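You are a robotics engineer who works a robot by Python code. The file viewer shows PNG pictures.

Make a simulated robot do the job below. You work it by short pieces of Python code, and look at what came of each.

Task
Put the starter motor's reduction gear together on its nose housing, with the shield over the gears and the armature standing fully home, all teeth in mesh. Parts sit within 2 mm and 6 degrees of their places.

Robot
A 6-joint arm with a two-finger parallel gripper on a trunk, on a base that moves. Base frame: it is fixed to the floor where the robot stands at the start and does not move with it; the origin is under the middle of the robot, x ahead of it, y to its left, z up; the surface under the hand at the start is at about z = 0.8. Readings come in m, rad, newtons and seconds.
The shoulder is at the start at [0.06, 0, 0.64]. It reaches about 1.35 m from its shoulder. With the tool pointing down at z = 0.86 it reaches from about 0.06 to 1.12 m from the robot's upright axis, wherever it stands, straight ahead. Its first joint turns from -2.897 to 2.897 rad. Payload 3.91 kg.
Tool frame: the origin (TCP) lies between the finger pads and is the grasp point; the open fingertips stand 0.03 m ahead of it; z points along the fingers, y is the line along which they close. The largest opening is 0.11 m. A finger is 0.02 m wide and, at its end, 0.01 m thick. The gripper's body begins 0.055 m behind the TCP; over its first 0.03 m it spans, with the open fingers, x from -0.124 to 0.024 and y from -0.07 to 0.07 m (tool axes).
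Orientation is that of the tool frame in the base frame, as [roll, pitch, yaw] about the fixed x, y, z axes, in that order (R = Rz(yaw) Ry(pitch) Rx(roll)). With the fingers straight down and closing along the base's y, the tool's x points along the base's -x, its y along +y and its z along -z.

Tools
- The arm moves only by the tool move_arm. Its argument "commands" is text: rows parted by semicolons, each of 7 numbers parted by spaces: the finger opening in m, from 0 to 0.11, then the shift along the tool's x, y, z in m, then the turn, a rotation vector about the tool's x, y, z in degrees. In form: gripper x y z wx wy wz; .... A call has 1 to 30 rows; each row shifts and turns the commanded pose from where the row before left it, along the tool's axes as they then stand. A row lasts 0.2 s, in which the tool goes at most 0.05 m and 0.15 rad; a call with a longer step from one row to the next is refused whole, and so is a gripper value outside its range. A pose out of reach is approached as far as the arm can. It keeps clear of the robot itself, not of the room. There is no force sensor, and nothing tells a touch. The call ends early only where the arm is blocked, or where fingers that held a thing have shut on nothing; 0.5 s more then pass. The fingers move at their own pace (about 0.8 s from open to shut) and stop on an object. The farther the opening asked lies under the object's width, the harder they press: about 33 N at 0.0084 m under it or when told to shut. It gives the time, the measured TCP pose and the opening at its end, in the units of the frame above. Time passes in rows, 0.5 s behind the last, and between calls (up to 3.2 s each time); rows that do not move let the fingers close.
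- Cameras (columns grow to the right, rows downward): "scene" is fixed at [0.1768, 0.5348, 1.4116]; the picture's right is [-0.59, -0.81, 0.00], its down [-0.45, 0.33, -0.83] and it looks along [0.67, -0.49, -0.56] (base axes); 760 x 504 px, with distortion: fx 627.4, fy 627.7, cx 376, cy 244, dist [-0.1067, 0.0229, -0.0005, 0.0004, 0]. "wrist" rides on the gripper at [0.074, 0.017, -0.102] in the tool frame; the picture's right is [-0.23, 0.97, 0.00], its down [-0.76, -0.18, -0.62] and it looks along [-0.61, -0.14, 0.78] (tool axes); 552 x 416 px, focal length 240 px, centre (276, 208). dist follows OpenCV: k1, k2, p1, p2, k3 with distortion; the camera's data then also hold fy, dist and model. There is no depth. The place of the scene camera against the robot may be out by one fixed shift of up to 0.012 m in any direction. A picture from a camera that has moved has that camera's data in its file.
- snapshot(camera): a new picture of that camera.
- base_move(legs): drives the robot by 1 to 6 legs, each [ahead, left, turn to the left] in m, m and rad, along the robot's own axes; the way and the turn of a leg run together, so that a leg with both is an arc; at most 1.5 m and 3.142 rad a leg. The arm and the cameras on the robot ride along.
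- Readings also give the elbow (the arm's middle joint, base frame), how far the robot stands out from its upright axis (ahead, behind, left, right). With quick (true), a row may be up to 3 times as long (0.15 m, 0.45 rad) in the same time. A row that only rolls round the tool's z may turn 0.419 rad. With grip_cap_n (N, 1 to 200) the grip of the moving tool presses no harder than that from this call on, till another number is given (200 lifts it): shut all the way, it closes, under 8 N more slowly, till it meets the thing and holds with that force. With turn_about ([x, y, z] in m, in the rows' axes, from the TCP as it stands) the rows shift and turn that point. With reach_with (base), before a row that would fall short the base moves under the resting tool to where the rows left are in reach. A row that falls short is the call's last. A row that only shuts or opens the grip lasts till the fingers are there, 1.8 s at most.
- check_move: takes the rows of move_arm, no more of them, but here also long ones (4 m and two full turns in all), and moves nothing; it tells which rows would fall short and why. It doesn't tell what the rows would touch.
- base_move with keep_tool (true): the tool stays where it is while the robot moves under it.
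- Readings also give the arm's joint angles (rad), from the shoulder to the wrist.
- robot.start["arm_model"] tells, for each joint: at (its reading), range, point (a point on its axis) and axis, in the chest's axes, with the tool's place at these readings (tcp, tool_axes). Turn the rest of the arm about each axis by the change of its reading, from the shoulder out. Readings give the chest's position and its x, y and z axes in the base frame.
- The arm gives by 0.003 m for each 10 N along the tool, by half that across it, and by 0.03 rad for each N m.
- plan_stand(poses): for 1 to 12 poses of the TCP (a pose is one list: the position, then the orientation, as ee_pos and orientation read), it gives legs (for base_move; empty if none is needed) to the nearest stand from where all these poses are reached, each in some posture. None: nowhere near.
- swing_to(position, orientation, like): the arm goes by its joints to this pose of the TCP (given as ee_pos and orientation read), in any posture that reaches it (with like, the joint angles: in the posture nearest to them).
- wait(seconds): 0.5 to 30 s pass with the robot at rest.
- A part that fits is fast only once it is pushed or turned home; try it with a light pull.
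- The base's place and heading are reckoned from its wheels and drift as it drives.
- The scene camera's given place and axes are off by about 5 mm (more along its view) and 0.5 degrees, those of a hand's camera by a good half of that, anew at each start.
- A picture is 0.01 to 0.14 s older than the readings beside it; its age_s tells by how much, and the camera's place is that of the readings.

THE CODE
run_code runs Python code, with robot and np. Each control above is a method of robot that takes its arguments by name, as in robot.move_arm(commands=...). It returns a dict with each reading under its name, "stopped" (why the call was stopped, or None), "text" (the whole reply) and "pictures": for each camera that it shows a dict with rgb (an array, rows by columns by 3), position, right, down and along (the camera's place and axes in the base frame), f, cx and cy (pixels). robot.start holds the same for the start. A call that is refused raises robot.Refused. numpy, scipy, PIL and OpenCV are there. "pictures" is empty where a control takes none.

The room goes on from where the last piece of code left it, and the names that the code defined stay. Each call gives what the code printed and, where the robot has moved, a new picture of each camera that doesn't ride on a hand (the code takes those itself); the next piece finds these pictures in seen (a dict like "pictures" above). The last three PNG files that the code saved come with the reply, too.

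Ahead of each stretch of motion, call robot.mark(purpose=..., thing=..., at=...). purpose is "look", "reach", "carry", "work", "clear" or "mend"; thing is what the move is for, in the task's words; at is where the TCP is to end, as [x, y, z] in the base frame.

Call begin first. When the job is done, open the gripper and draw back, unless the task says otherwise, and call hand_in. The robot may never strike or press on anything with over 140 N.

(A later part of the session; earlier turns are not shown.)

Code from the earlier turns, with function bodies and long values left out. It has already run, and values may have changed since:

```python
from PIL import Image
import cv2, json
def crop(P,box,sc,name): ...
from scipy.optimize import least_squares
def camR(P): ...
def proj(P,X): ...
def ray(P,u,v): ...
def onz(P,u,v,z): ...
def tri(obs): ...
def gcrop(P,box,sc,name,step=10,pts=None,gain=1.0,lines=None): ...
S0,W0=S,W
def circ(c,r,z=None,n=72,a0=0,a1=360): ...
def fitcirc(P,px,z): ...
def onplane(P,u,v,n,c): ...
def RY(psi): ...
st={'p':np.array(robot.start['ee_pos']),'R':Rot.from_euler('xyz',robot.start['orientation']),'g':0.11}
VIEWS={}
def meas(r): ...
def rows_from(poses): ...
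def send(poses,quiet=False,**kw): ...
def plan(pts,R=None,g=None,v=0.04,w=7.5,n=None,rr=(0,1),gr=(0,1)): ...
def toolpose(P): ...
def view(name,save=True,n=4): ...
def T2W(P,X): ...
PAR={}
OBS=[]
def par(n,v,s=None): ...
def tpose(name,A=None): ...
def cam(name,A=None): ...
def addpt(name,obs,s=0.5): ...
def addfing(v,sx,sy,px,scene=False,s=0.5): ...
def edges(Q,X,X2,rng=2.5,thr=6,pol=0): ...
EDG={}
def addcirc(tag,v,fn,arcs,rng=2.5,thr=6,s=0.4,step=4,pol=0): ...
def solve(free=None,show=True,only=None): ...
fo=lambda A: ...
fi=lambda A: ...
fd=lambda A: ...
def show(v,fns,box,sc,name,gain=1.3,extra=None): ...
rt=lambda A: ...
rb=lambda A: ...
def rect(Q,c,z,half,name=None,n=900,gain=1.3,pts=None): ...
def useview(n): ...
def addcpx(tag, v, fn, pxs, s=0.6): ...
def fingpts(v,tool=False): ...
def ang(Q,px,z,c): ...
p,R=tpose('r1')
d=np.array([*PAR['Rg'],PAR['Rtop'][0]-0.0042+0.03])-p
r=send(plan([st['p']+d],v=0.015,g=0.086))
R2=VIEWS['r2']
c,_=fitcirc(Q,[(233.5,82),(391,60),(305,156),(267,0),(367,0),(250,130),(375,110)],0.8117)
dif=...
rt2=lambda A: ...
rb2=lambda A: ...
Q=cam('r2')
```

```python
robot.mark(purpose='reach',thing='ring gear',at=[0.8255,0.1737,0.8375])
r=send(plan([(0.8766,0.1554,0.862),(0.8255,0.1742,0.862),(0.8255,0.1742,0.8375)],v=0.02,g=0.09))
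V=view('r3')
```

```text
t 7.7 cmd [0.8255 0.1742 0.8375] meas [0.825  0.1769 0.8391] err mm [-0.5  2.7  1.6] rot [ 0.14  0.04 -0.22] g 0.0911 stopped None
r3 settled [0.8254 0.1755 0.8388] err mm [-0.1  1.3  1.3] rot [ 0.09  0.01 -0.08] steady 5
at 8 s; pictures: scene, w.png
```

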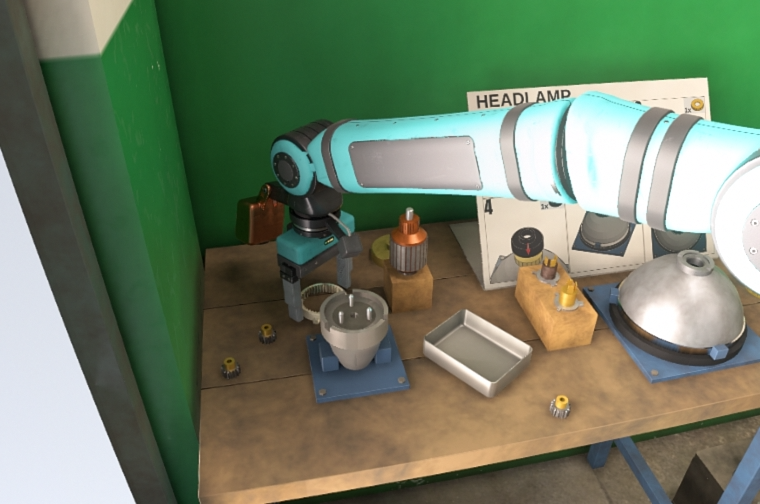

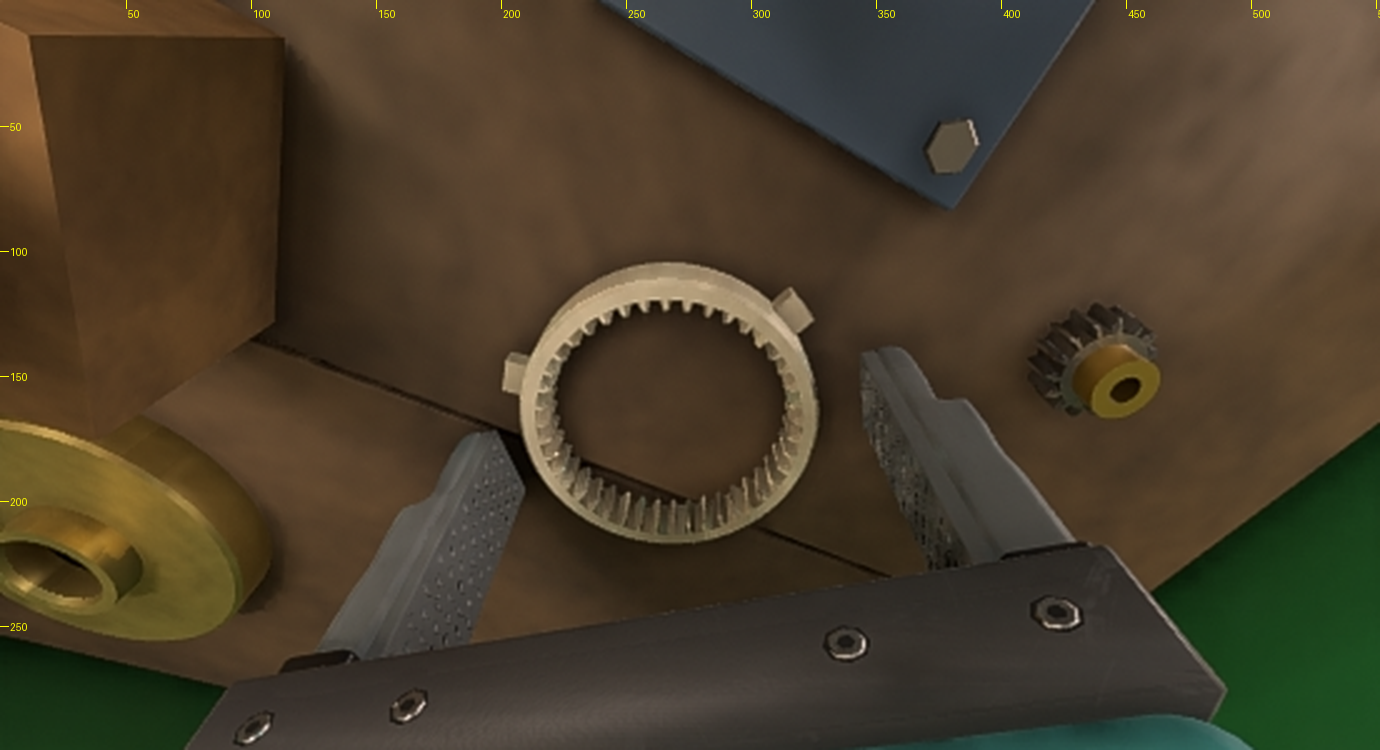

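```python
useview('r3')
addpt('pl2',{'r3':(449.6,155.2)})
addpt('blockc',{'r3':(109.5,128)},1.0)
addpt('bolt3',{'r3':(380,58),'S':(312,336.5)},0.8)
addcpx('Rt2','r3',rt2,[(207.5,164),(327,163),(268,217.3)]); addcpx('Rb2','r3',rb2,[(268,104.5)])
solve(show=False)
par('PL',[0.0075,0.0033])
def plf(k): return (lambda A:(*A[k],A['PL'][0])),(lambda A:(*A[k],A['PL'][1]))
p2o,p2i=plf('pl2')
for it in range(2):
    addcirc('Rt2','r3',rt2,[(-85,110)]); addcirc('Rb2','r3',rb2,[(148,235)])
    for v in ['r1','r3']:
        addcirc('p2o',v,p2o,[(0,360)],step=15); addcirc('p2i',v,p2i,[(0,360)],step=30)
    solve(show=(it==1))
def intool(v,X):
    p,R=tpose(v); return R.inv().apply(np.array(X)-p)
print('ring top in tool',intool('r3',[*PAR['Rg2'],PAR['Rtop'][0]]), tpose('r3')[0])
show('r3',[rt2,rb2,p2o,p2i],(180,90,480,230),4.5,'a.png',extra=fingpts('r3')); show('S:r3',[rt2,rb2],(265,230,375,340),9,'b.png',extra=fingpts('r3'))
```

```text
wt [ 0.03  2.95 -2.31] +- [0.58 0.5  0.92]
wr [-0.86  1.79 -2.68] +- [2.69 2.72 2.  ]
stt [14.74 -4.69 -4.96] +- [2.72 3.59 2.69]
sr [-5.18 -5.06  1.12] +- [3.16 3.27 2.61]
fing [ 9.96  0.26 30.03] +- [0.14 0.33 0.4 ]
e_start [ 0.63 -0.08  0.43 -0.23 -0.73 -1.43] +- [0.88 0.85 0.85 2.24 2.45 2.38]
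e_h1 [-0.57  1.22 -0.08  0.56  0.38  1.33] +- [0.67 0.67 0.64 2.4  2.26 2.29]
bolt1 [670.94 269.84 809.01] +- [0.9  0.92 1.61]
bolt2 [628.51 176.77 809.7 ] +- [0.98 0.87 1.64]
pl1 [777.66 346.04 820.83] +- [1.12 1.06 1.61]
pl2 [808.13 275.24 820.8 ] +- [0.82 0.87 1.29]
armtop [763.58  61.18 956.83] +- [1.36 0.85 1.37]
platec [665.96 280.24 809.52] +- [0.98 1.51 2.88]
hole [695.98 201.77 884.64] +- [0.86 0.73 1.39]
nc1 [687.21 243.7  892.39] +- [0.93 0.9  1.56]
nc2 [737.5  188.62 891.9 ] +- [1.11 0.78 1.61]
H [696.53 201.93] +- [0.75 0.66]
Hrim [892.33  42.94  37.35] +- [1.13 0.19 0.17]
Hdisc [884.02  27.28] +- [1.16 0.13]
e_r1 [-0.48 -0.45 -0.37 -0.44  0.11 -0.01] +- [0.61 0.6  0.58 2.59 2.69 2.17]
lug1 [848.68 186.62 808.06] +- [1.04 0.74 1.96]
shc [863.27   7.24 827.06] +- [1.22 1.62 1.99]
Rg [876.73 154.27] +- [0.85 0.59]
Rtop [812.    36.89] +- [1.12 0.2 ]
zt [798.91] +- [1.16]
pinA [714.03 193.31 901.84] +- [1.07 0.82 1.68]
pinB [679.52 189.86 901.95] +- [0.93 0.81 1.62]
pinC [694.07 221.92 901.29] +- [0.98 0.88 1.63]
e_r2 [ 0.01 -0.45 -0.42  0.01 -0.36  0.42] +- [0.6  0.6  0.63 2.8  2.9  2.66]
Rg2 [825.46 173.25] +- [0.74 0.58]
blockc [804.    76.43 798.26] +- [0.84 1.34 2.33]
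e_r3 [ 0.28  0.04  0.52 -0.16  0.43 -0.19] +- [0.56 0.58 0.59 2.63 2.86 2.55]
bolt3 [763.77 227.24 809.72] +- [0.82 0.87 1.75]
PL [7.07 3.1 ] +- [0.06 0.05]
bad: []
ring top in tool [ 0.0008 -0.0022  0.0273] [0.8257 0.1755 0.8393]
at 8 s; pictures: a.png, b.png
```

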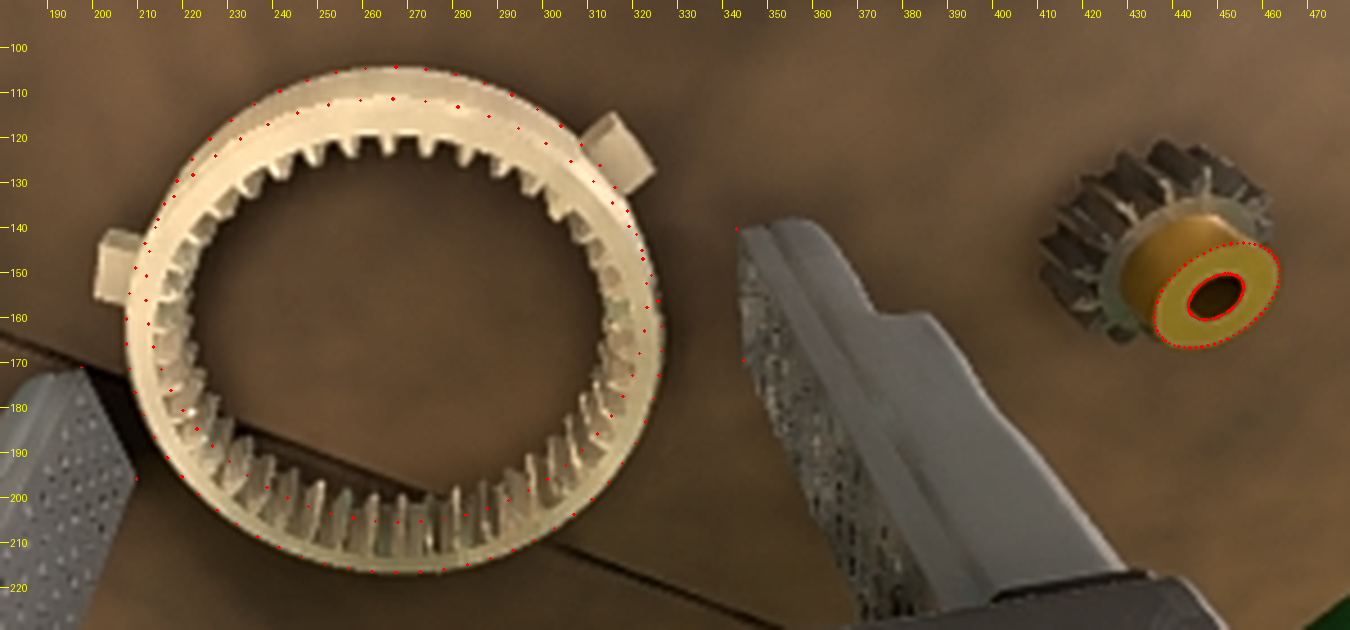

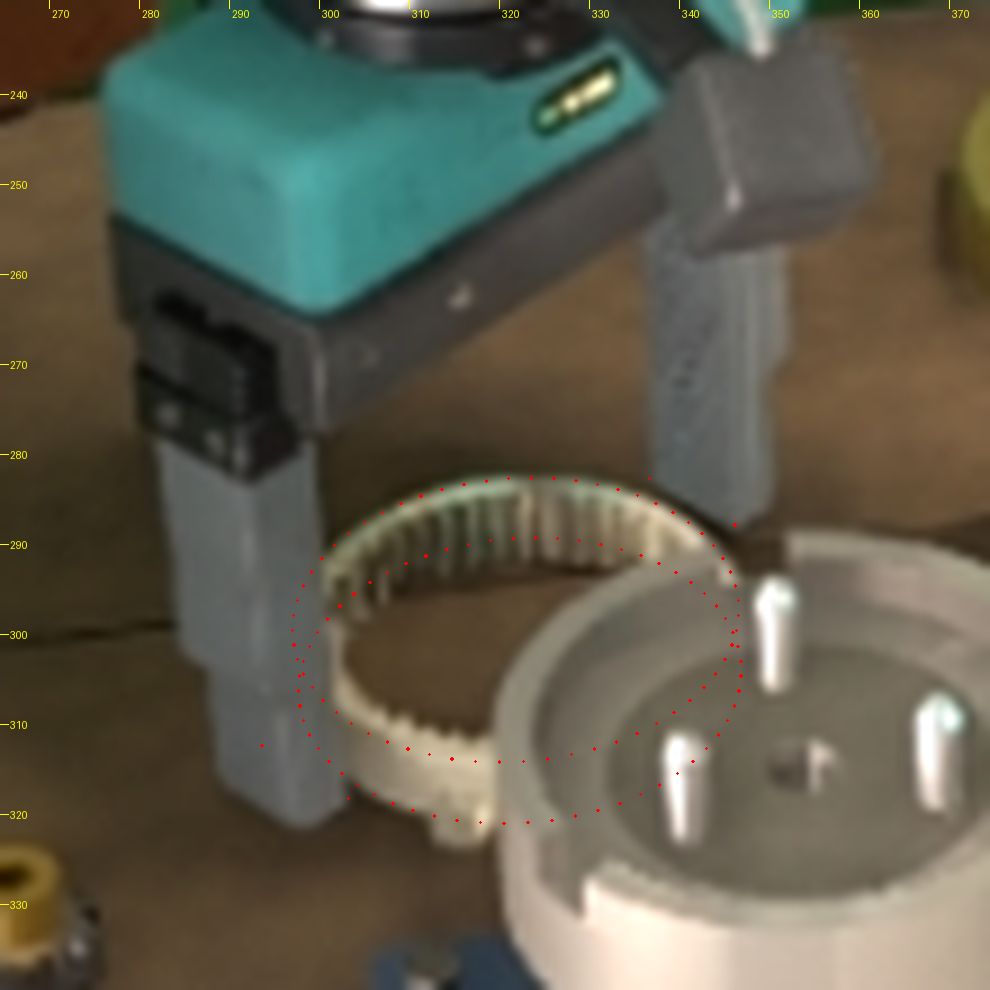

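```python
q=st['p']+[0,-0.0015,-0.002]
r=send(plan([q],n=2,g=0.082)+[(q,st['R'],0.082),(q,st['R'],0.0)],grip_cap_n=20)
V=view('r4')
def heldcirc(v,c0,r0,arcs,z=None,step=4,rng=2.5,thr=6,its=3):
    """circle (normal = tool z) in the tool frame, known radius"""
    Q=cam('T:'+v); c=np.array(c0,float); th=np.radians(np.concatenate([np.arange(a,b,step) for a,b in arcs]))
    X=lambda c,t:np.stack([c[0]+r0*np.cos(t),c[1]+r0*np.sin(t),c[2]+0*t],1)
    for it in range(its):
        e,idx,n=edges(Q,X(c,th),X(c,th+.01),rng,thr)
        f=lambda c:((proj(Q,X(c,th[idx]))-e)*n[idx]).sum(1)
        s=least_squares(f,c,loss='soft_l1',f_scale=0.4,x_scale=0.001); c=s.x
    return c,np.sqrt(np.mean(s.fun**2)),len(idx)/len(th)
c,*_=heldcirc('r4',[0.0005,0,0.0255],PAR['Rtop'][1],[(110,250),(70,85),(275,285)],rng=3); print(c,_)
Q=cam('T:r4'); gcrop(Q,(180,90,370,230),7,'a.png',pts=np.r_[proj(Q,circ(c,PAR['Rtop'][1])),proj(Q,circ(c+[0,0,0.0131],PAR['Rtop'][1])),proj(Q,fingpts('r3',True)*[1,V['g']/VIEWS['r3']['g'],1])],gain=1.3)
```

```text
t 9.0 cmd [0.8255 0.1727 0.8355] meas [0.8239 0.1747 0.8375] err mm [-1.6  2.   2. ] rot [ 0.05  0.19 -0.16] g 0.0731 stopped None
r4 settled [0.826  0.1745 0.8361] err mm [0.5 1.8 0.6] rot [ 0.06  0.21 -0.09] steady 5
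[-0.0001 -0.0003  0.0254] [np.float64(0.39130099472684304), 1.0]
at 9 s; pictures: scene, w.png, a.png
```

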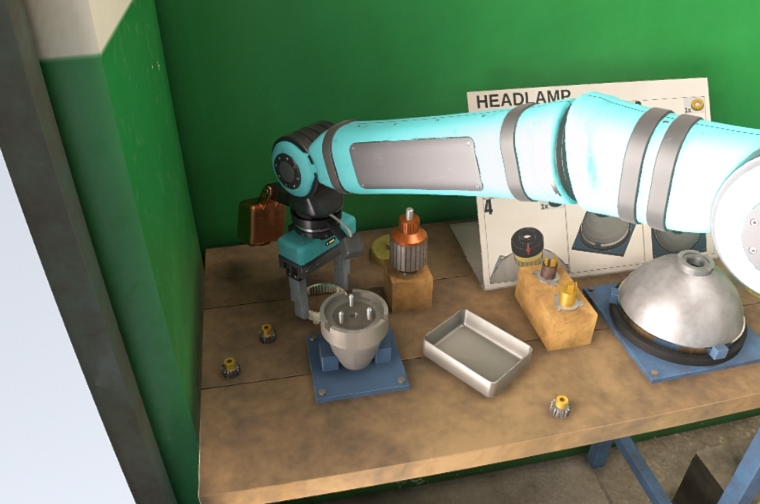

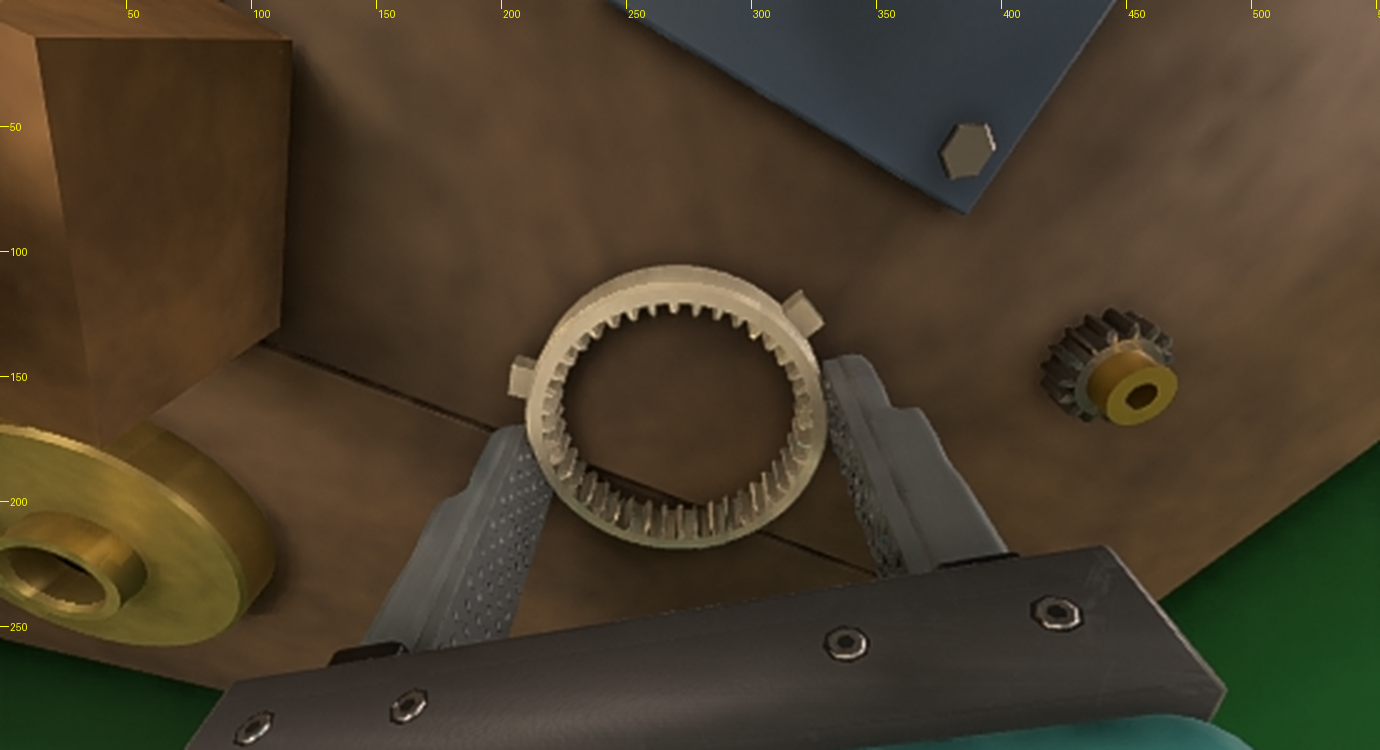

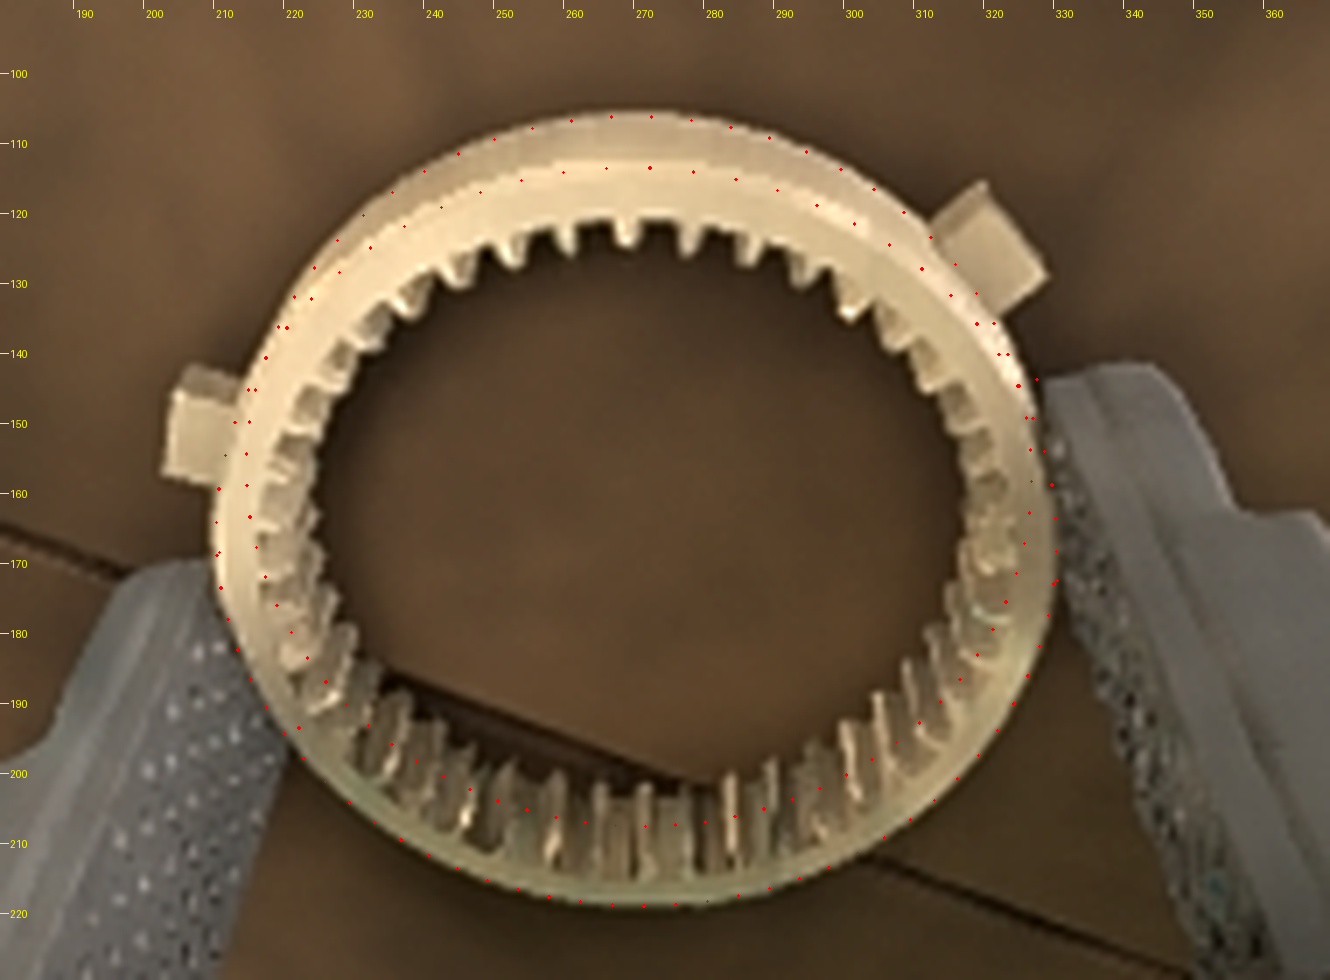

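```python
robot.mark(purpose='carry',thing='ring gear',at=[0.6965,0.202,0.922])
r=send(plan([(0.8255,0.1727,0.975),(0.6963,0.2012,0.99),(0.6963,0.2012,0.936)],RY(-24.7),v=0.03))
V=view('r5')
```

```text
t 12.2 cmd [0.6963 0.2012 0.936 ] meas [0.6949 0.2021 0.936 ] err mm [-1.4  0.9  0. ] rot [-0.18 -0.04  0.32] g 0.0731 stopped None
r5 settled [0.6964 0.2036 0.936 ] err mm [0.1 2.4 0. ] rot [-0.05  0.01  0.27] steady 5
at 12 s; pictures: scene, w.png
```

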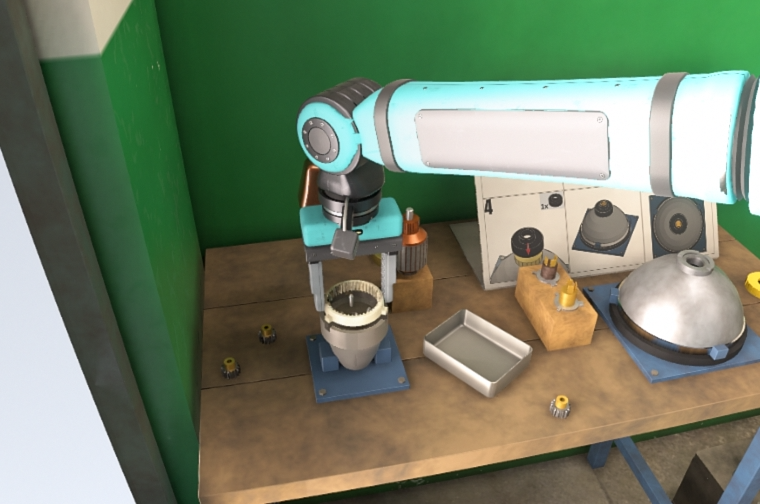

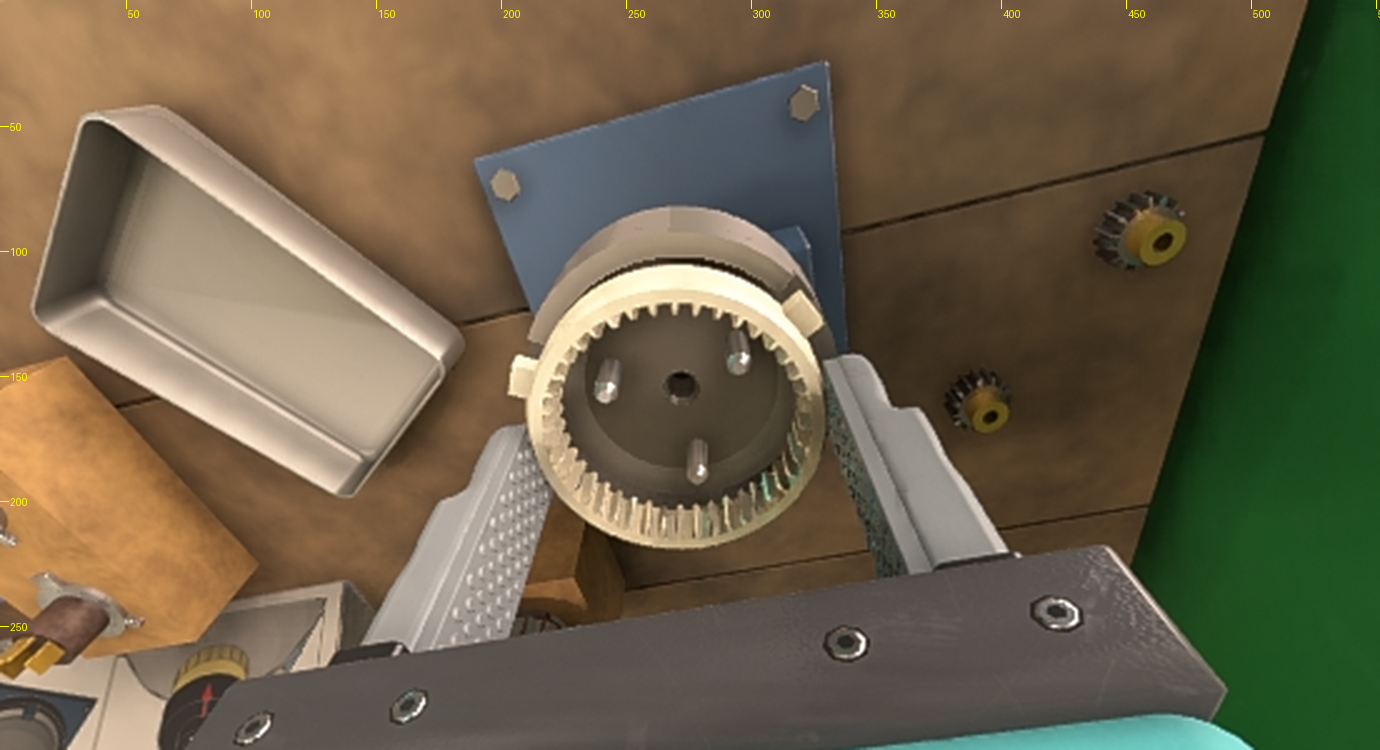

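```python
useview('r5')
addpt('bolt1',{'r5':(320.8,40.8)}); addpt('bolt2',{'r5':(201.6,73.6)}); addpt('pl1',{'r5':(464.8,96)}); addpt('pl2',{'r5':(395.6,166.4)}); addpt('hole',{'r5':(271.8,154.3)}); addpt('platec',{'r5':(330.6,23.8)})
solve(show=False)
p1o,p1i=plf('pl1')
for it in range(2):
    addcirc('Hi','r5',fi,[(125,190)],rng=1.5); addcirc('Hd','r5',fd,[(-10,70),(225,320)],thr=1.5,step=6,rng=2)
    addcirc('p1o','r5',p1o,[(-60,150)],step=20,rng=1.5); addcirc('p1i','r5',p1i,[(0,360)],step=40,rng=1.5)
    solve(show=(it==1))
c,*_=heldcirc('r5',c,PAR['Rtop'][1],[(110,250),(70,85),(275,285)]); print('held',c,_)
p,R=tpose('r5'); bot=p+R.apply(c+[0,0,0.0131]); print('ring bottom',bot,'H',PAR['H'])
Q=cam('r5'); print('lugs',[ang(Q,px,bot[2]+0.0075,bot) for px in [(329.3,128.8),(320,118.5),(204,144.8),(202.5,157.3)]])
show('r5',[fo,fi,fd],(190,70,350,230),7,'a.png',gain=1.4,extra=np.array([PAR[k] for k in ['pinA','pinB','pinC','hole']])); show('S:r5',[fo],(300,260,410,350),10,'b.png',gain=1,extra=np.r_[circ(bot,PAR['Rtop'][1]),fingpts('r5')])
```

```text
wt [ 0.03  2.81 -2.22] +- [0.56 0.47 0.89]
wr [-1.12  2.44 -1.97] +- [2.48 2.56 1.93]
stt [14.38 -3.12 -4.8 ] +- [2.5  3.34 2.53]
sr [-4.8  -4.21  2.05] +- [2.93 3.05 2.48]
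fing [ 9.95  0.22 30.03] +- [0.14 0.32 0.4 ]
e_start [ 0.52 -0.02  0.24 -0.23 -0.86 -1.19] +- [0.81 0.84 0.8  2.16 2.32 2.2 ]
e_h1 [-0.5   1.49 -0.15  0.97  0.41  0.54] +- [0.58 0.63 0.57 2.3  2.11 1.96]
bolt1 [671.16 270.33 808.6 ] +- [0.77 0.81 1.51]
bolt2 [628.99 177.35 808.74] +- [0.79 0.77 1.47]
pl1 [778.25 346.8  820.58] +- [1.   0.97 1.49]
pl2 [808.39 275.69 820.63] +- [0.77 0.77 1.2 ]
armtop [763.76  61.33 956.55] +- [1.32 0.85 1.35]
platec [666.51 281.77 807.35] +- [0.79 0.94 1.98]
hole [696.24 202.3  883.99] +- [0.74 0.66 1.25]
nc1 [687.52 244.22 891.95] +- [0.85 0.86 1.49]
nc2 [737.8  189.   891.51] +- [1.05 0.75 1.57]
H [696.81 202.36] +- [0.67 0.61]
Hrim [891.88  43.02  37.38] +- [1.07 0.18 0.16]
Hdisc [883.58  27.35] +- [1.08 0.12]
e_r1 [-0.34 -0.19 -0.39 -0.28  0.02 -0.16] +- [0.59 0.58 0.57 2.56 2.68 2.12]
lug1 [848.98 186.97 807.78] +- [1.01 0.72 1.94]
shc [863.46   7.5  826.79] +- [1.2  1.6  1.97]
Rg [877.04 154.57] +- [0.82 0.57]
Rtop [811.73  36.93] +- [1.1 0.2]
zt [798.62] +- [1.12]
pinA [714.32 193.7  901.43] +- [1.01 0.79 1.63]
pinB [679.76 190.28 901.49] +- [0.86 0.78 1.56]
pinC [694.36 222.38 900.86] +- [0.91 0.84 1.58]
e_r2 [ 0.16 -0.14 -0.5   0.09 -0.37  0.19] +- [0.58 0.58 0.61 2.8  2.9  2.64]
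Rg2 [825.71 173.59] +- [0.71 0.55]
blockc [804.2   76.67 797.87] +- [0.81 1.32 2.32]
e_r3 [ 0.38  0.39  0.48 -0.1   0.45 -0.35] +- [0.53 0.55 0.57 2.61 2.86 2.5 ]
bolt3 [763.98 227.7  809.37] +- [0.78 0.85 1.72]
PL [7.09 3.09] +- [0.05 0.05]
e_r5 [-0.34 -1.45  0.38  0.17 -0.15  0.03] +- [0.54 0.69 0.62 2.33 2.35 2.15]
bad: []
held [-0.0002 -0.0002  0.0257] [np.float64(0.3914868180267446), 1.0]
ring bottom [0.6962 0.2018 0.8976] H [0.6968 0.2024]
lugs [(90.84, 43.01), (102.01, 42.72), (209.39, 43.11), (220.77, 42.99)]
at 12 s; pictures: a.png, b.png
```

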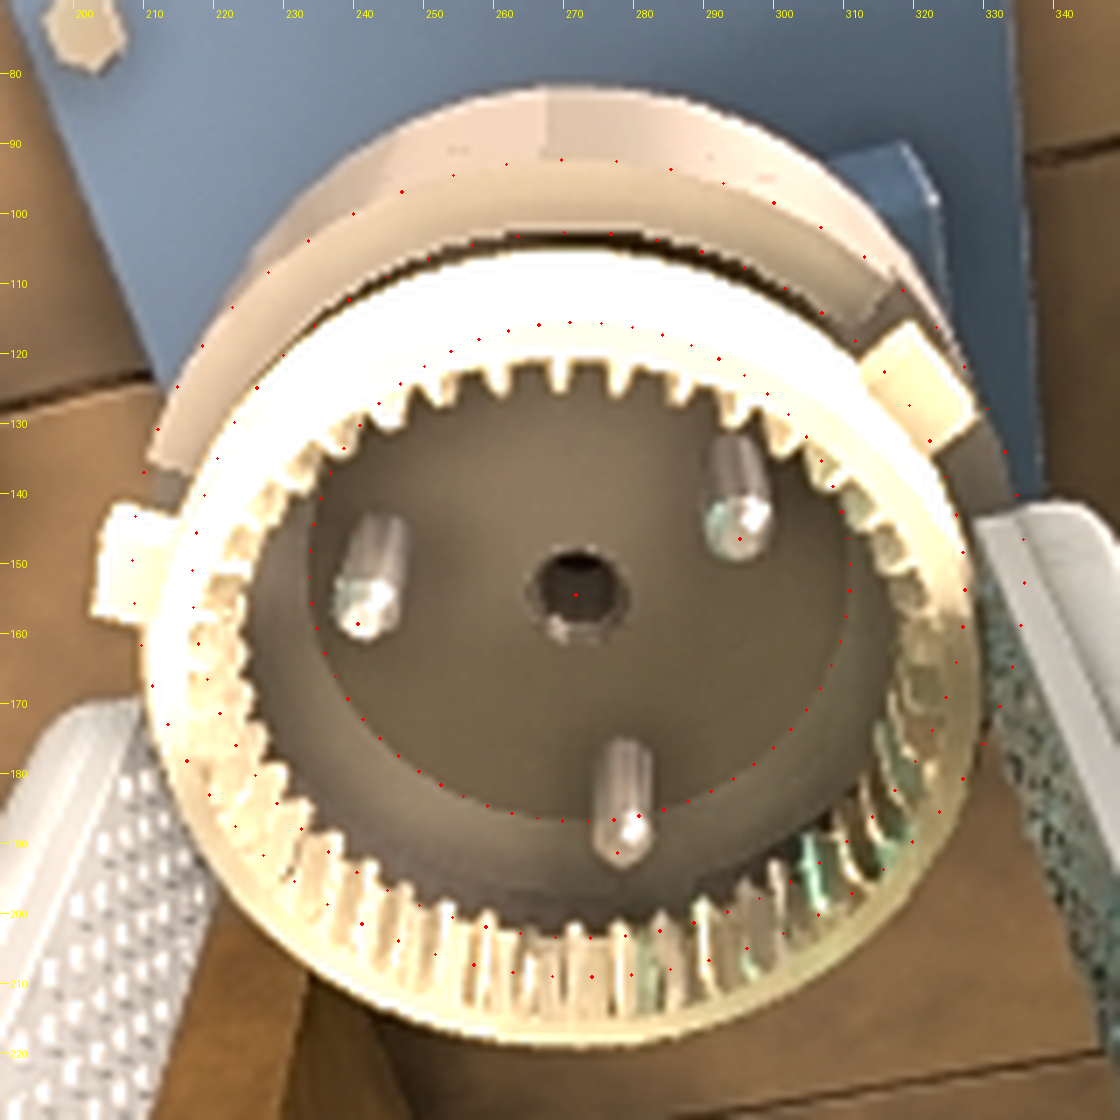

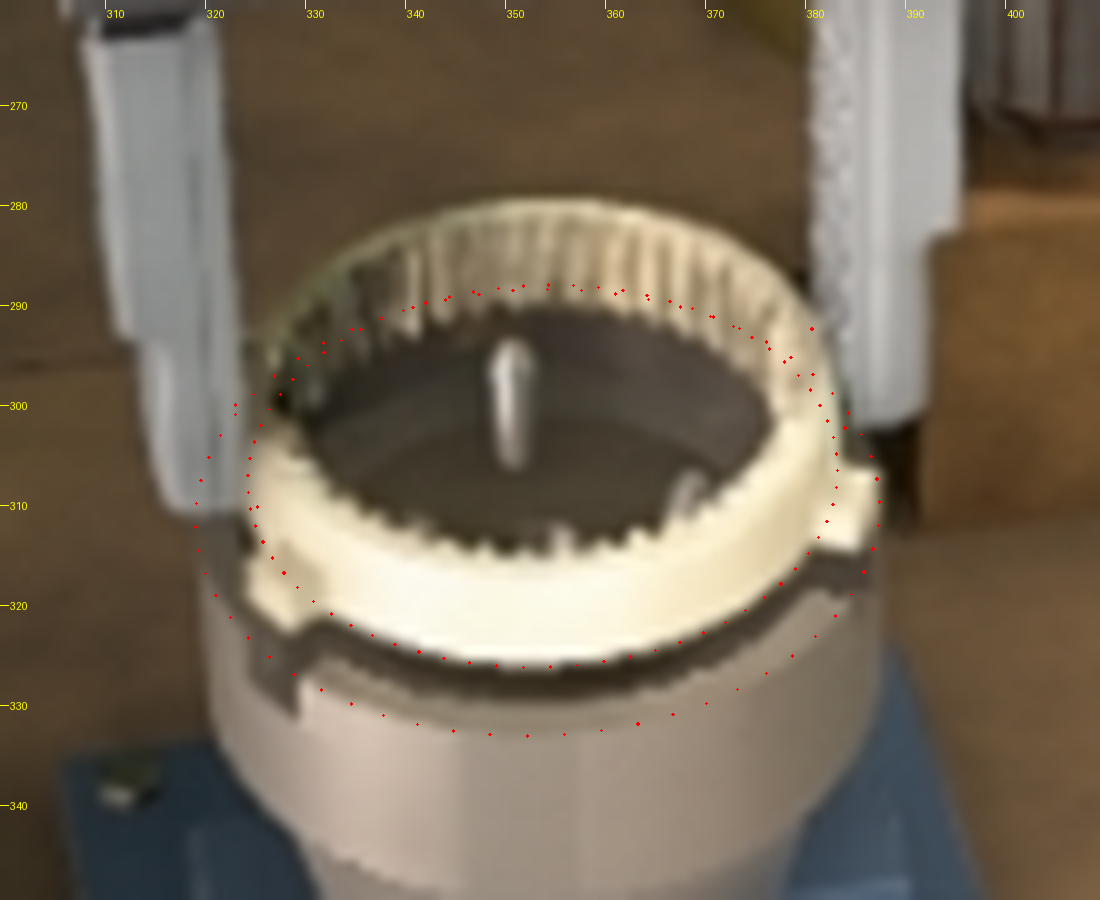

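```python
def fitcircs(Q,c0,specs,rng=2.5,thr=6,its=3,Rm=None,zprior=None):
    """coaxial circles (r,dz,arcs,step); fit the centre only"""
    c=np.array(c0,float); T=[];RR=[];DZ=[]
    for r0,dz,arcs,step in specs:
        t=np.radians(np.concatenate([np.arange(a,b,step) for a,b in arcs])); T+=list(t); RR+=[r0]*len(t); DZ+=[dz]*len(t)
    T,RR,DZ=map(np.array,(T,RR,DZ))
    def X(c,o=0):
        L=np.stack([RR*np.cos(T+o),RR*np.sin(T+o),DZ],1); return c+(L if Rm is None else Rm.apply(L))
    for it in range(its):
        e,idx,n=edges(Q,X(c),X(c,.01),rng,thr)
        def f(c):
            r=((proj(Q,X(c)[idx])-e)*n[idx]).sum(1)
            return r if zprior is None else np.r_[r,np.full(16,(c[2]-zprior[0])/zprior[1]*0.25)]
        s=least_squares(f,c,loss='soft_l1',f_scale=0.4,x_scale=0.001); c=s.x
    return c,round(float(np.sqrt(np.mean(s.fun[:len(idx)]**2))),2),round(len(idx)/len(T),2),X(c)
RR_=PAR['Rtop'][1]; ringspec=[(RR_,0,[(110,250),(70,85),(275,285)],4),(RR_,0.0131,[(-40,40)],3)]
c,*_=fitcircs(cam('T:r5'),c,ringspec); print(c,_[:2])
bot=p+R.apply(c+[0,0,0.0131]); d=np.r_[PAR['H']-bot[:2],-0.009]; print(bot,d)
r=send(plan([st['p']+d*[1,1,0.3],st['p']+d],RY(-25),n=5))
V=view('r6',False)
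c,*_=fitcircs(cam('T:r6'),c,ringspec); print(c,_[:2])
gcrop(V,(190,70,350,230),7,'a.png'); gcrop(V['scene'],(300,260,410,350),10,'b.png')
```

```text
[ 0.0004 -0.0001  0.0251] [0.33, 1.0]
[0.6957 0.2022 0.8982] [ 0.0011  0.0002 -0.009 ]
t 13.3 cmd [0.6974 0.2014 0.927 ] meas [0.6961 0.2027 0.9288] err mm [-1.3  1.3  1.8] rot [-0.29  0.14  0.04] g 0.0731 stopped None
r6 settled [0.6962 0.2017 0.9279] err mm [-1.2  0.3  0.9] rot [-0.24  0.21  0.09] steady 5
[ 0.0004 -0.0002  0.0249] [0.33, 0.99]
at 13 s; pictures: scene, a.png, b.png
```

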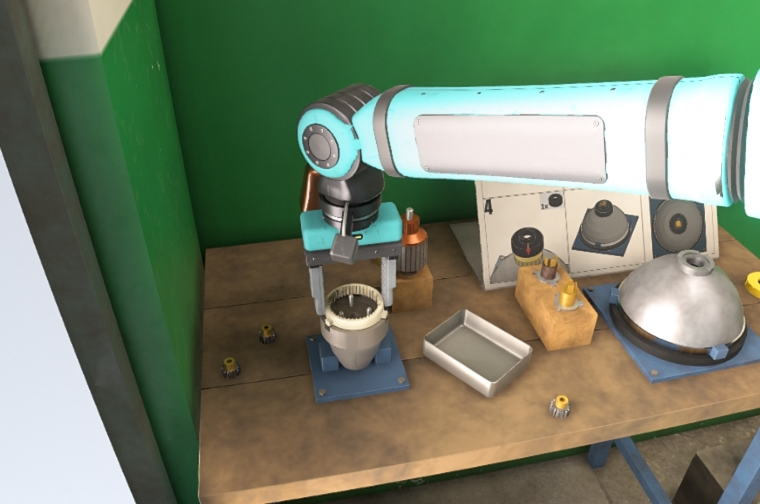

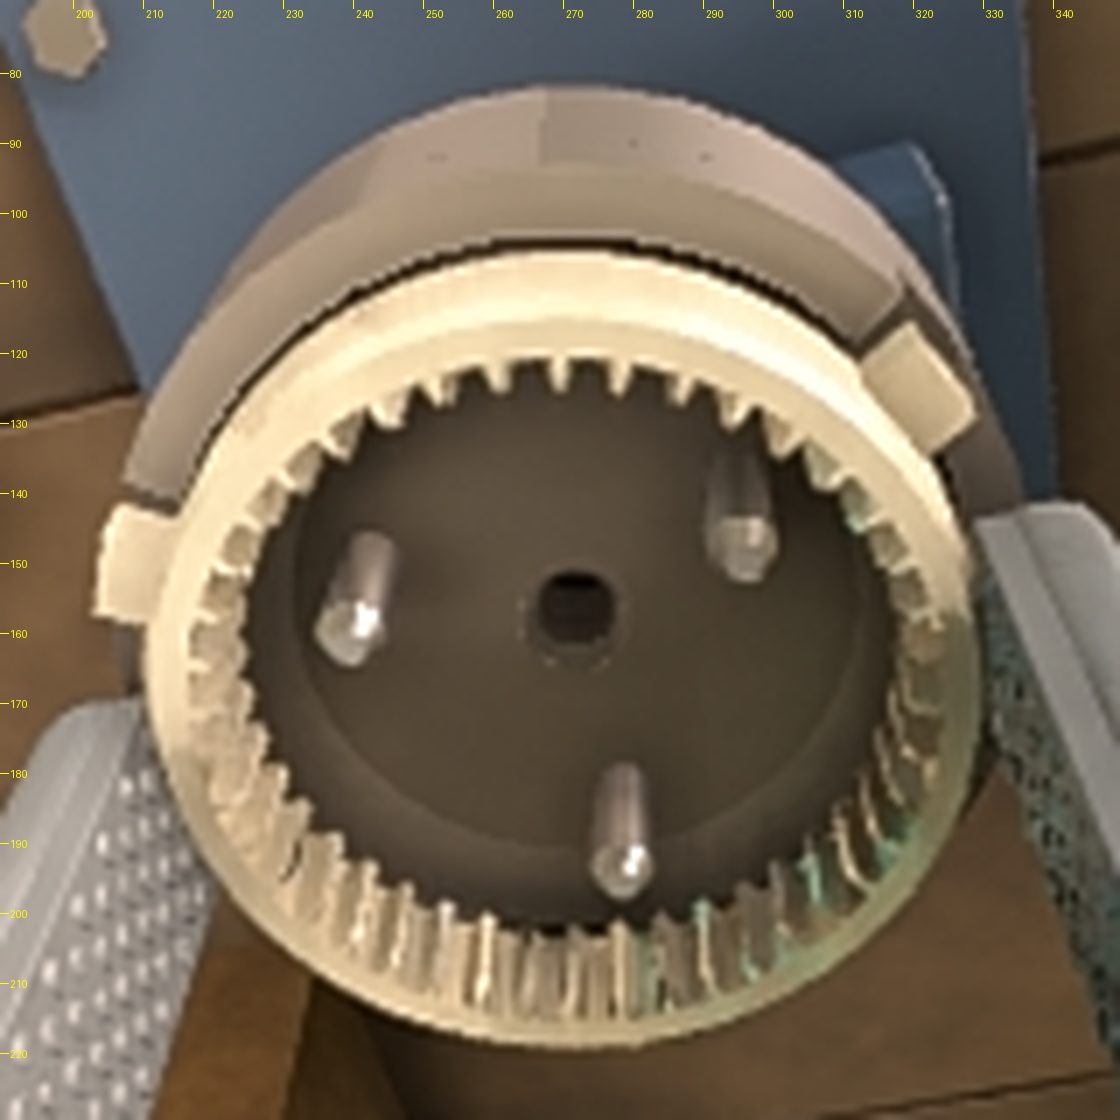

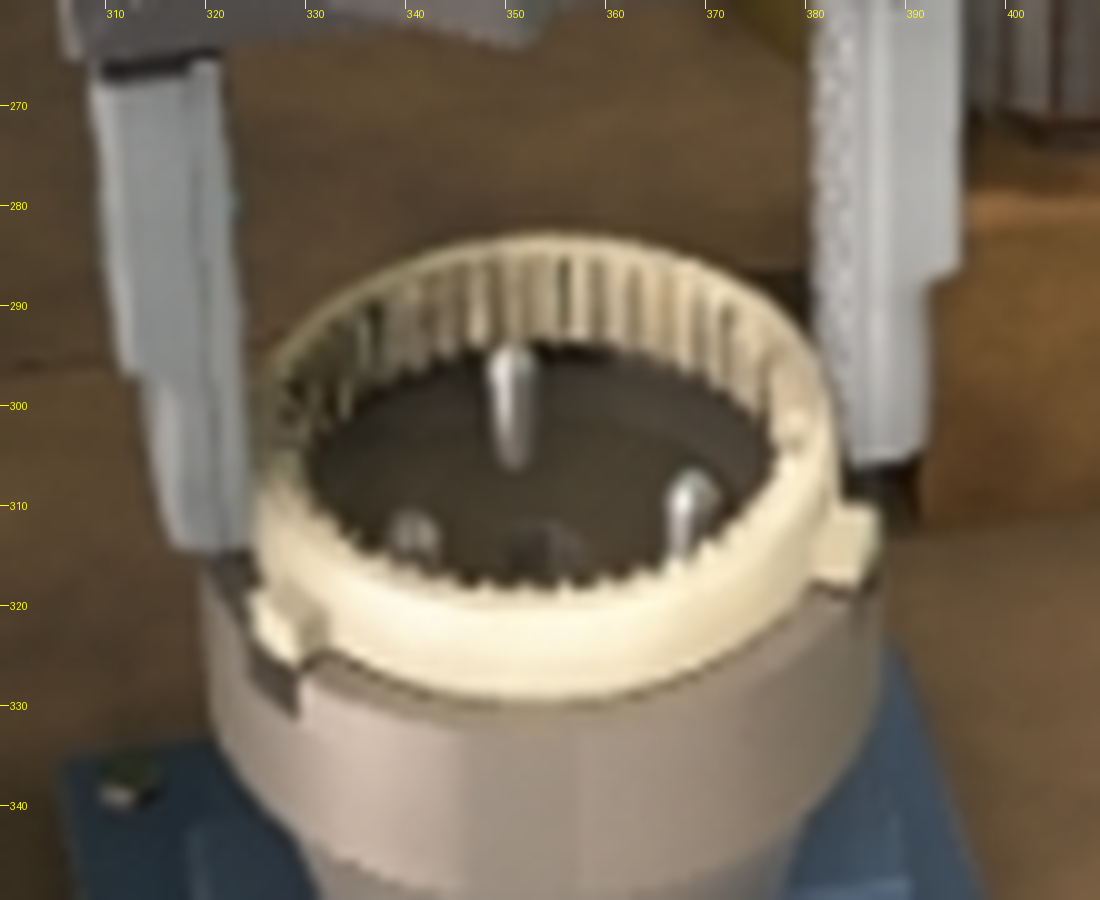

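```python
def match(vref,v,X,half=0.007,search=0.004,res=0.0002):
    """find world point X (on a horizontal patch) in view v by a rectified template from vref"""
    def R_(Q,h):
        n=int(round(2*h/res))+1; s=np.linspace(-h,h,n); A,B=np.meshgrid(s,s,indexing='ij')
        uv=proj(Q,np.stack([X[0]+A.ravel(),X[1]+B.ravel(),np.full(n*n,X[2])],1)).astype(np.float32)
        return cv2.remap(Q['rgb'].astype(np.float32),uv[:,0].reshape(n,n),uv[:,1].reshape(n,n),cv2.INTER_CUBIC)
    t=R_(cam(vref),half); im=R_(cam(v),half+search); m=cv2.matchTemplate(im,t,cv2.TM_CCOEFF_NORMED)
    i,j=np.unravel_index(m.argmax(),m.shape); k=(m.shape[0]-1)/2
    return proj(cam(v),np.array(X)+[(i-k)*res,(j-k)*res,0])[0],float(m.max())
def autopts(v,vref,names,half=0.006,minq=0.85):
    for k in names:
        px,q=match(vref,v,PAR[k],half)
        if q>minq: addpt(k,{v:px},0.35)
        print(k,np.round(px,1),round(q,2),end='; ')
    print()
useview('r6'); autopts('r6','r5',['bolt1','bolt2','pl1','pl2','hole','platec'],minq=0.8); solve(['e_r6'],show=False)
for it in range(2):
    addcirc('Hi','r6',fi,[(125,190)],rng=1.2); addcirc('Hd','r6',fd,[(-10,70),(225,320)],thr=1.,step=6,rng=2); solve(['e_r6'],show=(it==1))
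p,R=tpose('r6'); print(p,(R*st['R'].inv()).as_rotvec(degrees=True),'bottom',p+R.apply(c+[0,0,0.0131]),PAR['H'])
show('r6',[fo,fi,fd],(190,70,350,230),7,'a.png',gain=1.0)
```

```text
bolt1 [322.   38.9] 0.9; bolt2 [198.5  74.2] 0.96; pl1 [472.1  95.5] 0.99; pl2 [399.8 168.1] 0.96; hole [271.4 157.7] 0.87; platec [331.9  21.1] 0.92; 
e_r6 [ 0.57  0.51  1.24 -3.49 -6.68 -1.21] +- [0.11 0.19 0.26 1.75 1.53 1.23]
bad: []
[0.6968 0.2022 0.9291] [-0.4412 -0.171   0.0229] bottom [0.6965 0.2019 0.8911] [0.6968 0.2024]
at 13 s; pictures: a.png
```

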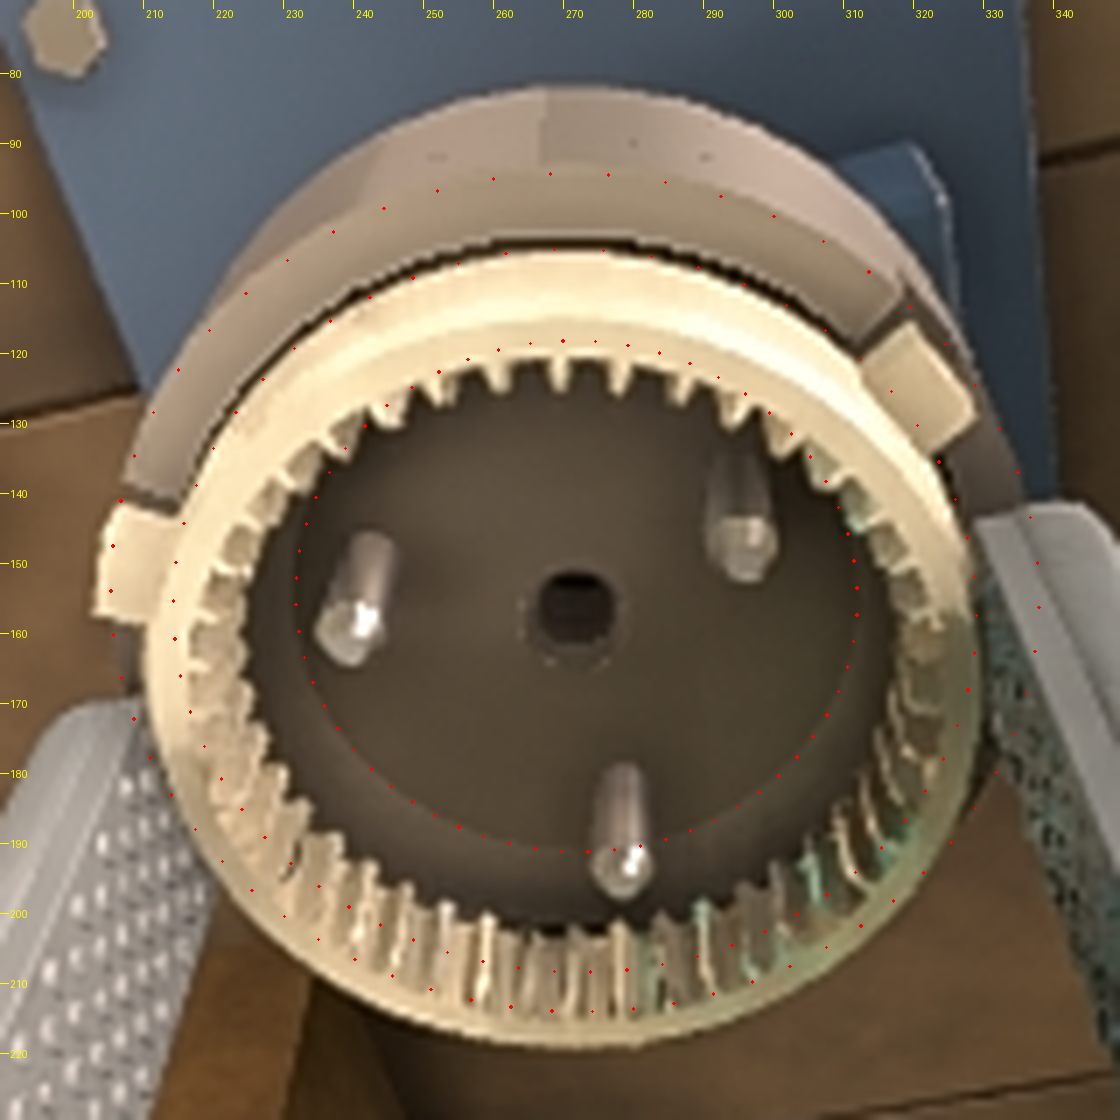

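```python
OBS[:]=[o for o in OBS if o[0]!='Hi@r6']; solve(['e_r6'],show=False)
for pol in (1,-1):
    addcirc('Hi','r6',fi,[(125,190)],rng=2,pol=pol); print(pol,EDG['Hi@r6'][:,1].min())
pol=1 if EDG['Hi@r6'][:,1].min()>104.5 else -1; POLI=pol
addcirc('Hi','r6',fi,[(125,190)],rng=2,pol=pol); solve(['e_r6'])
p,R=tpose('r6'); print(p,(R*st['R'].inv()).as_rotvec(degrees=True),'bottom',p+R.apply(c+[0,0,0.0131]),PAR['H'])
Q=cam('r6'); print('lugs',[ang(Q,px,0.899,PAR['H']) for px in [(329.1,128.8),(320,118.5),(204,144.8),(202.5,157.3)]], 'notch',[ang(Q,px,PAR['Hrim'][0],PAR['H']) for px in [(318.3,110.3),(207.3,138.8),(311.5,118),(215,141.2)]])
show('r6',[fo,fi,fd],(190,70,350,230),7,'a.png',gain=1.0)
```

```text
1 105.3837520194532
-1 103.48700860151227
e_r6 [ 1.69 -0.38  0.52  4.03  0.92  0.02] +- [0.1  0.17 0.25 1.7  1.42 1.22]
bad: []
[0.6979 0.2013 0.9284] [-0.0101  0.2639  0.0953] bottom [0.6973 0.2013 0.8904] [0.6968 0.2024]
lugs [(90.17, 41.62), (101.41, 41.39), (209.99, 42.69), (221.3, 42.72)] notch [(103.58, 42.99), (208.83, 42.54), (103.61, 37.49), (208.29, 37.84)]
at 13 s; pictures: a.png
```

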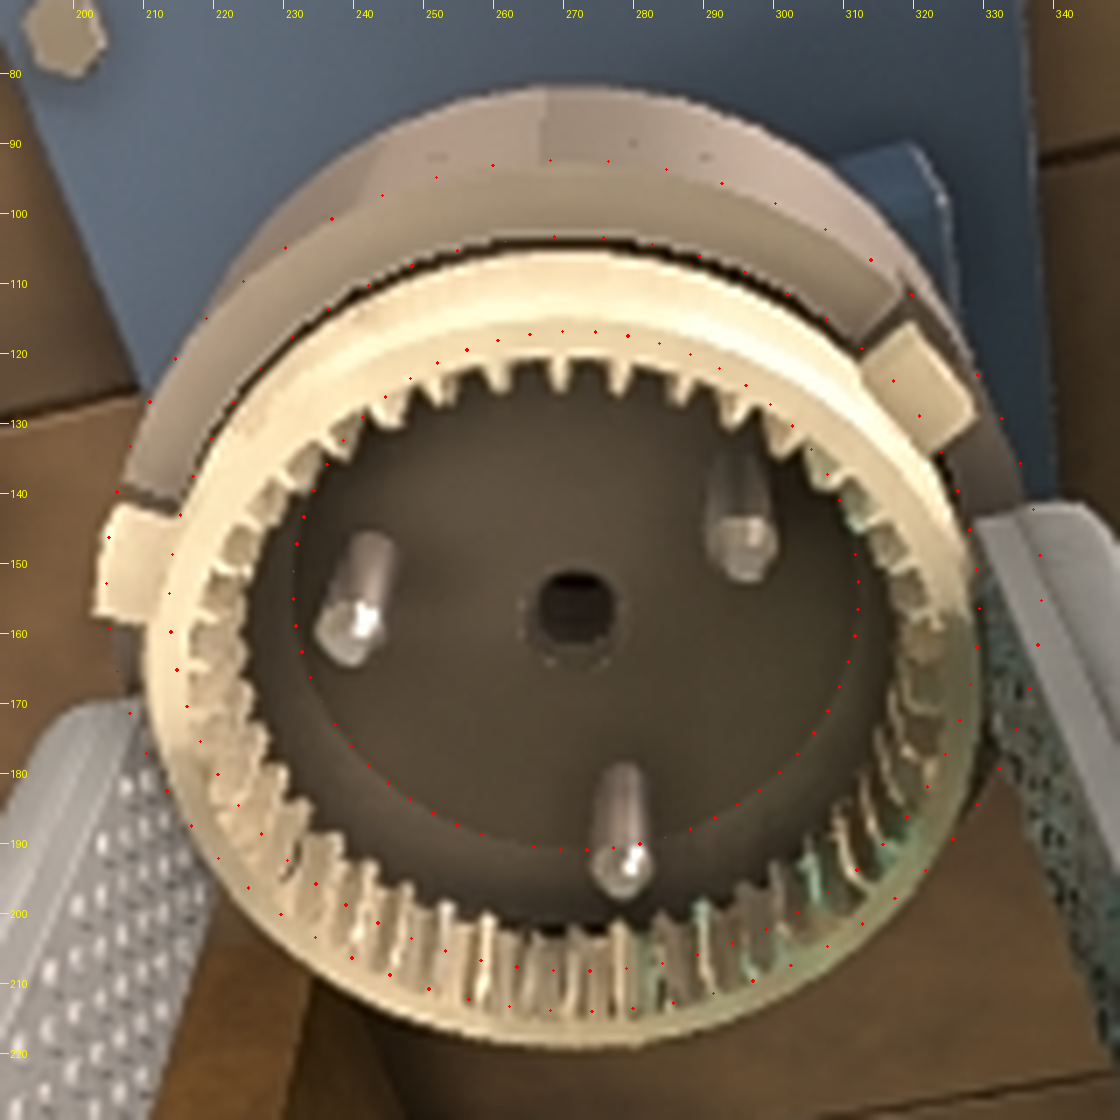

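```python
q=st['p']+[-0.0004,0.0009,0]
r=send([(q,st['R'],0.)]+[(q+[0,0,-z],st['R'],0.) for z in (0.0005,0.002,0.004,0.0055,0.006)])
V=view('r7',False)
c,*_=fitcircs(cam('T:r7'),c,ringspec); print(c,_[:2])
gcrop(V,(190,70,350,230),7,'a.png'); gcrop(V['scene'],(300,260,410,350),10,'b.png')
```

```text
t 14.8 cmd [0.697  0.2023 0.921 ] meas [0.6959 0.2036 0.9225] err mm [-1.1  1.3  1.5] rot [-0.08  0.04 -0.07] g 0.0731 stopped None
r7 settled [0.6971 0.2014 0.9236] err mm [ 0.1 -0.9  2.6] rot [0.04 0.16 0.14] steady 5
[-0.0008 -0.0004  0.0258] [0.57, 0.97]
at 15 s; pictures: scene, a.png, b.png
```

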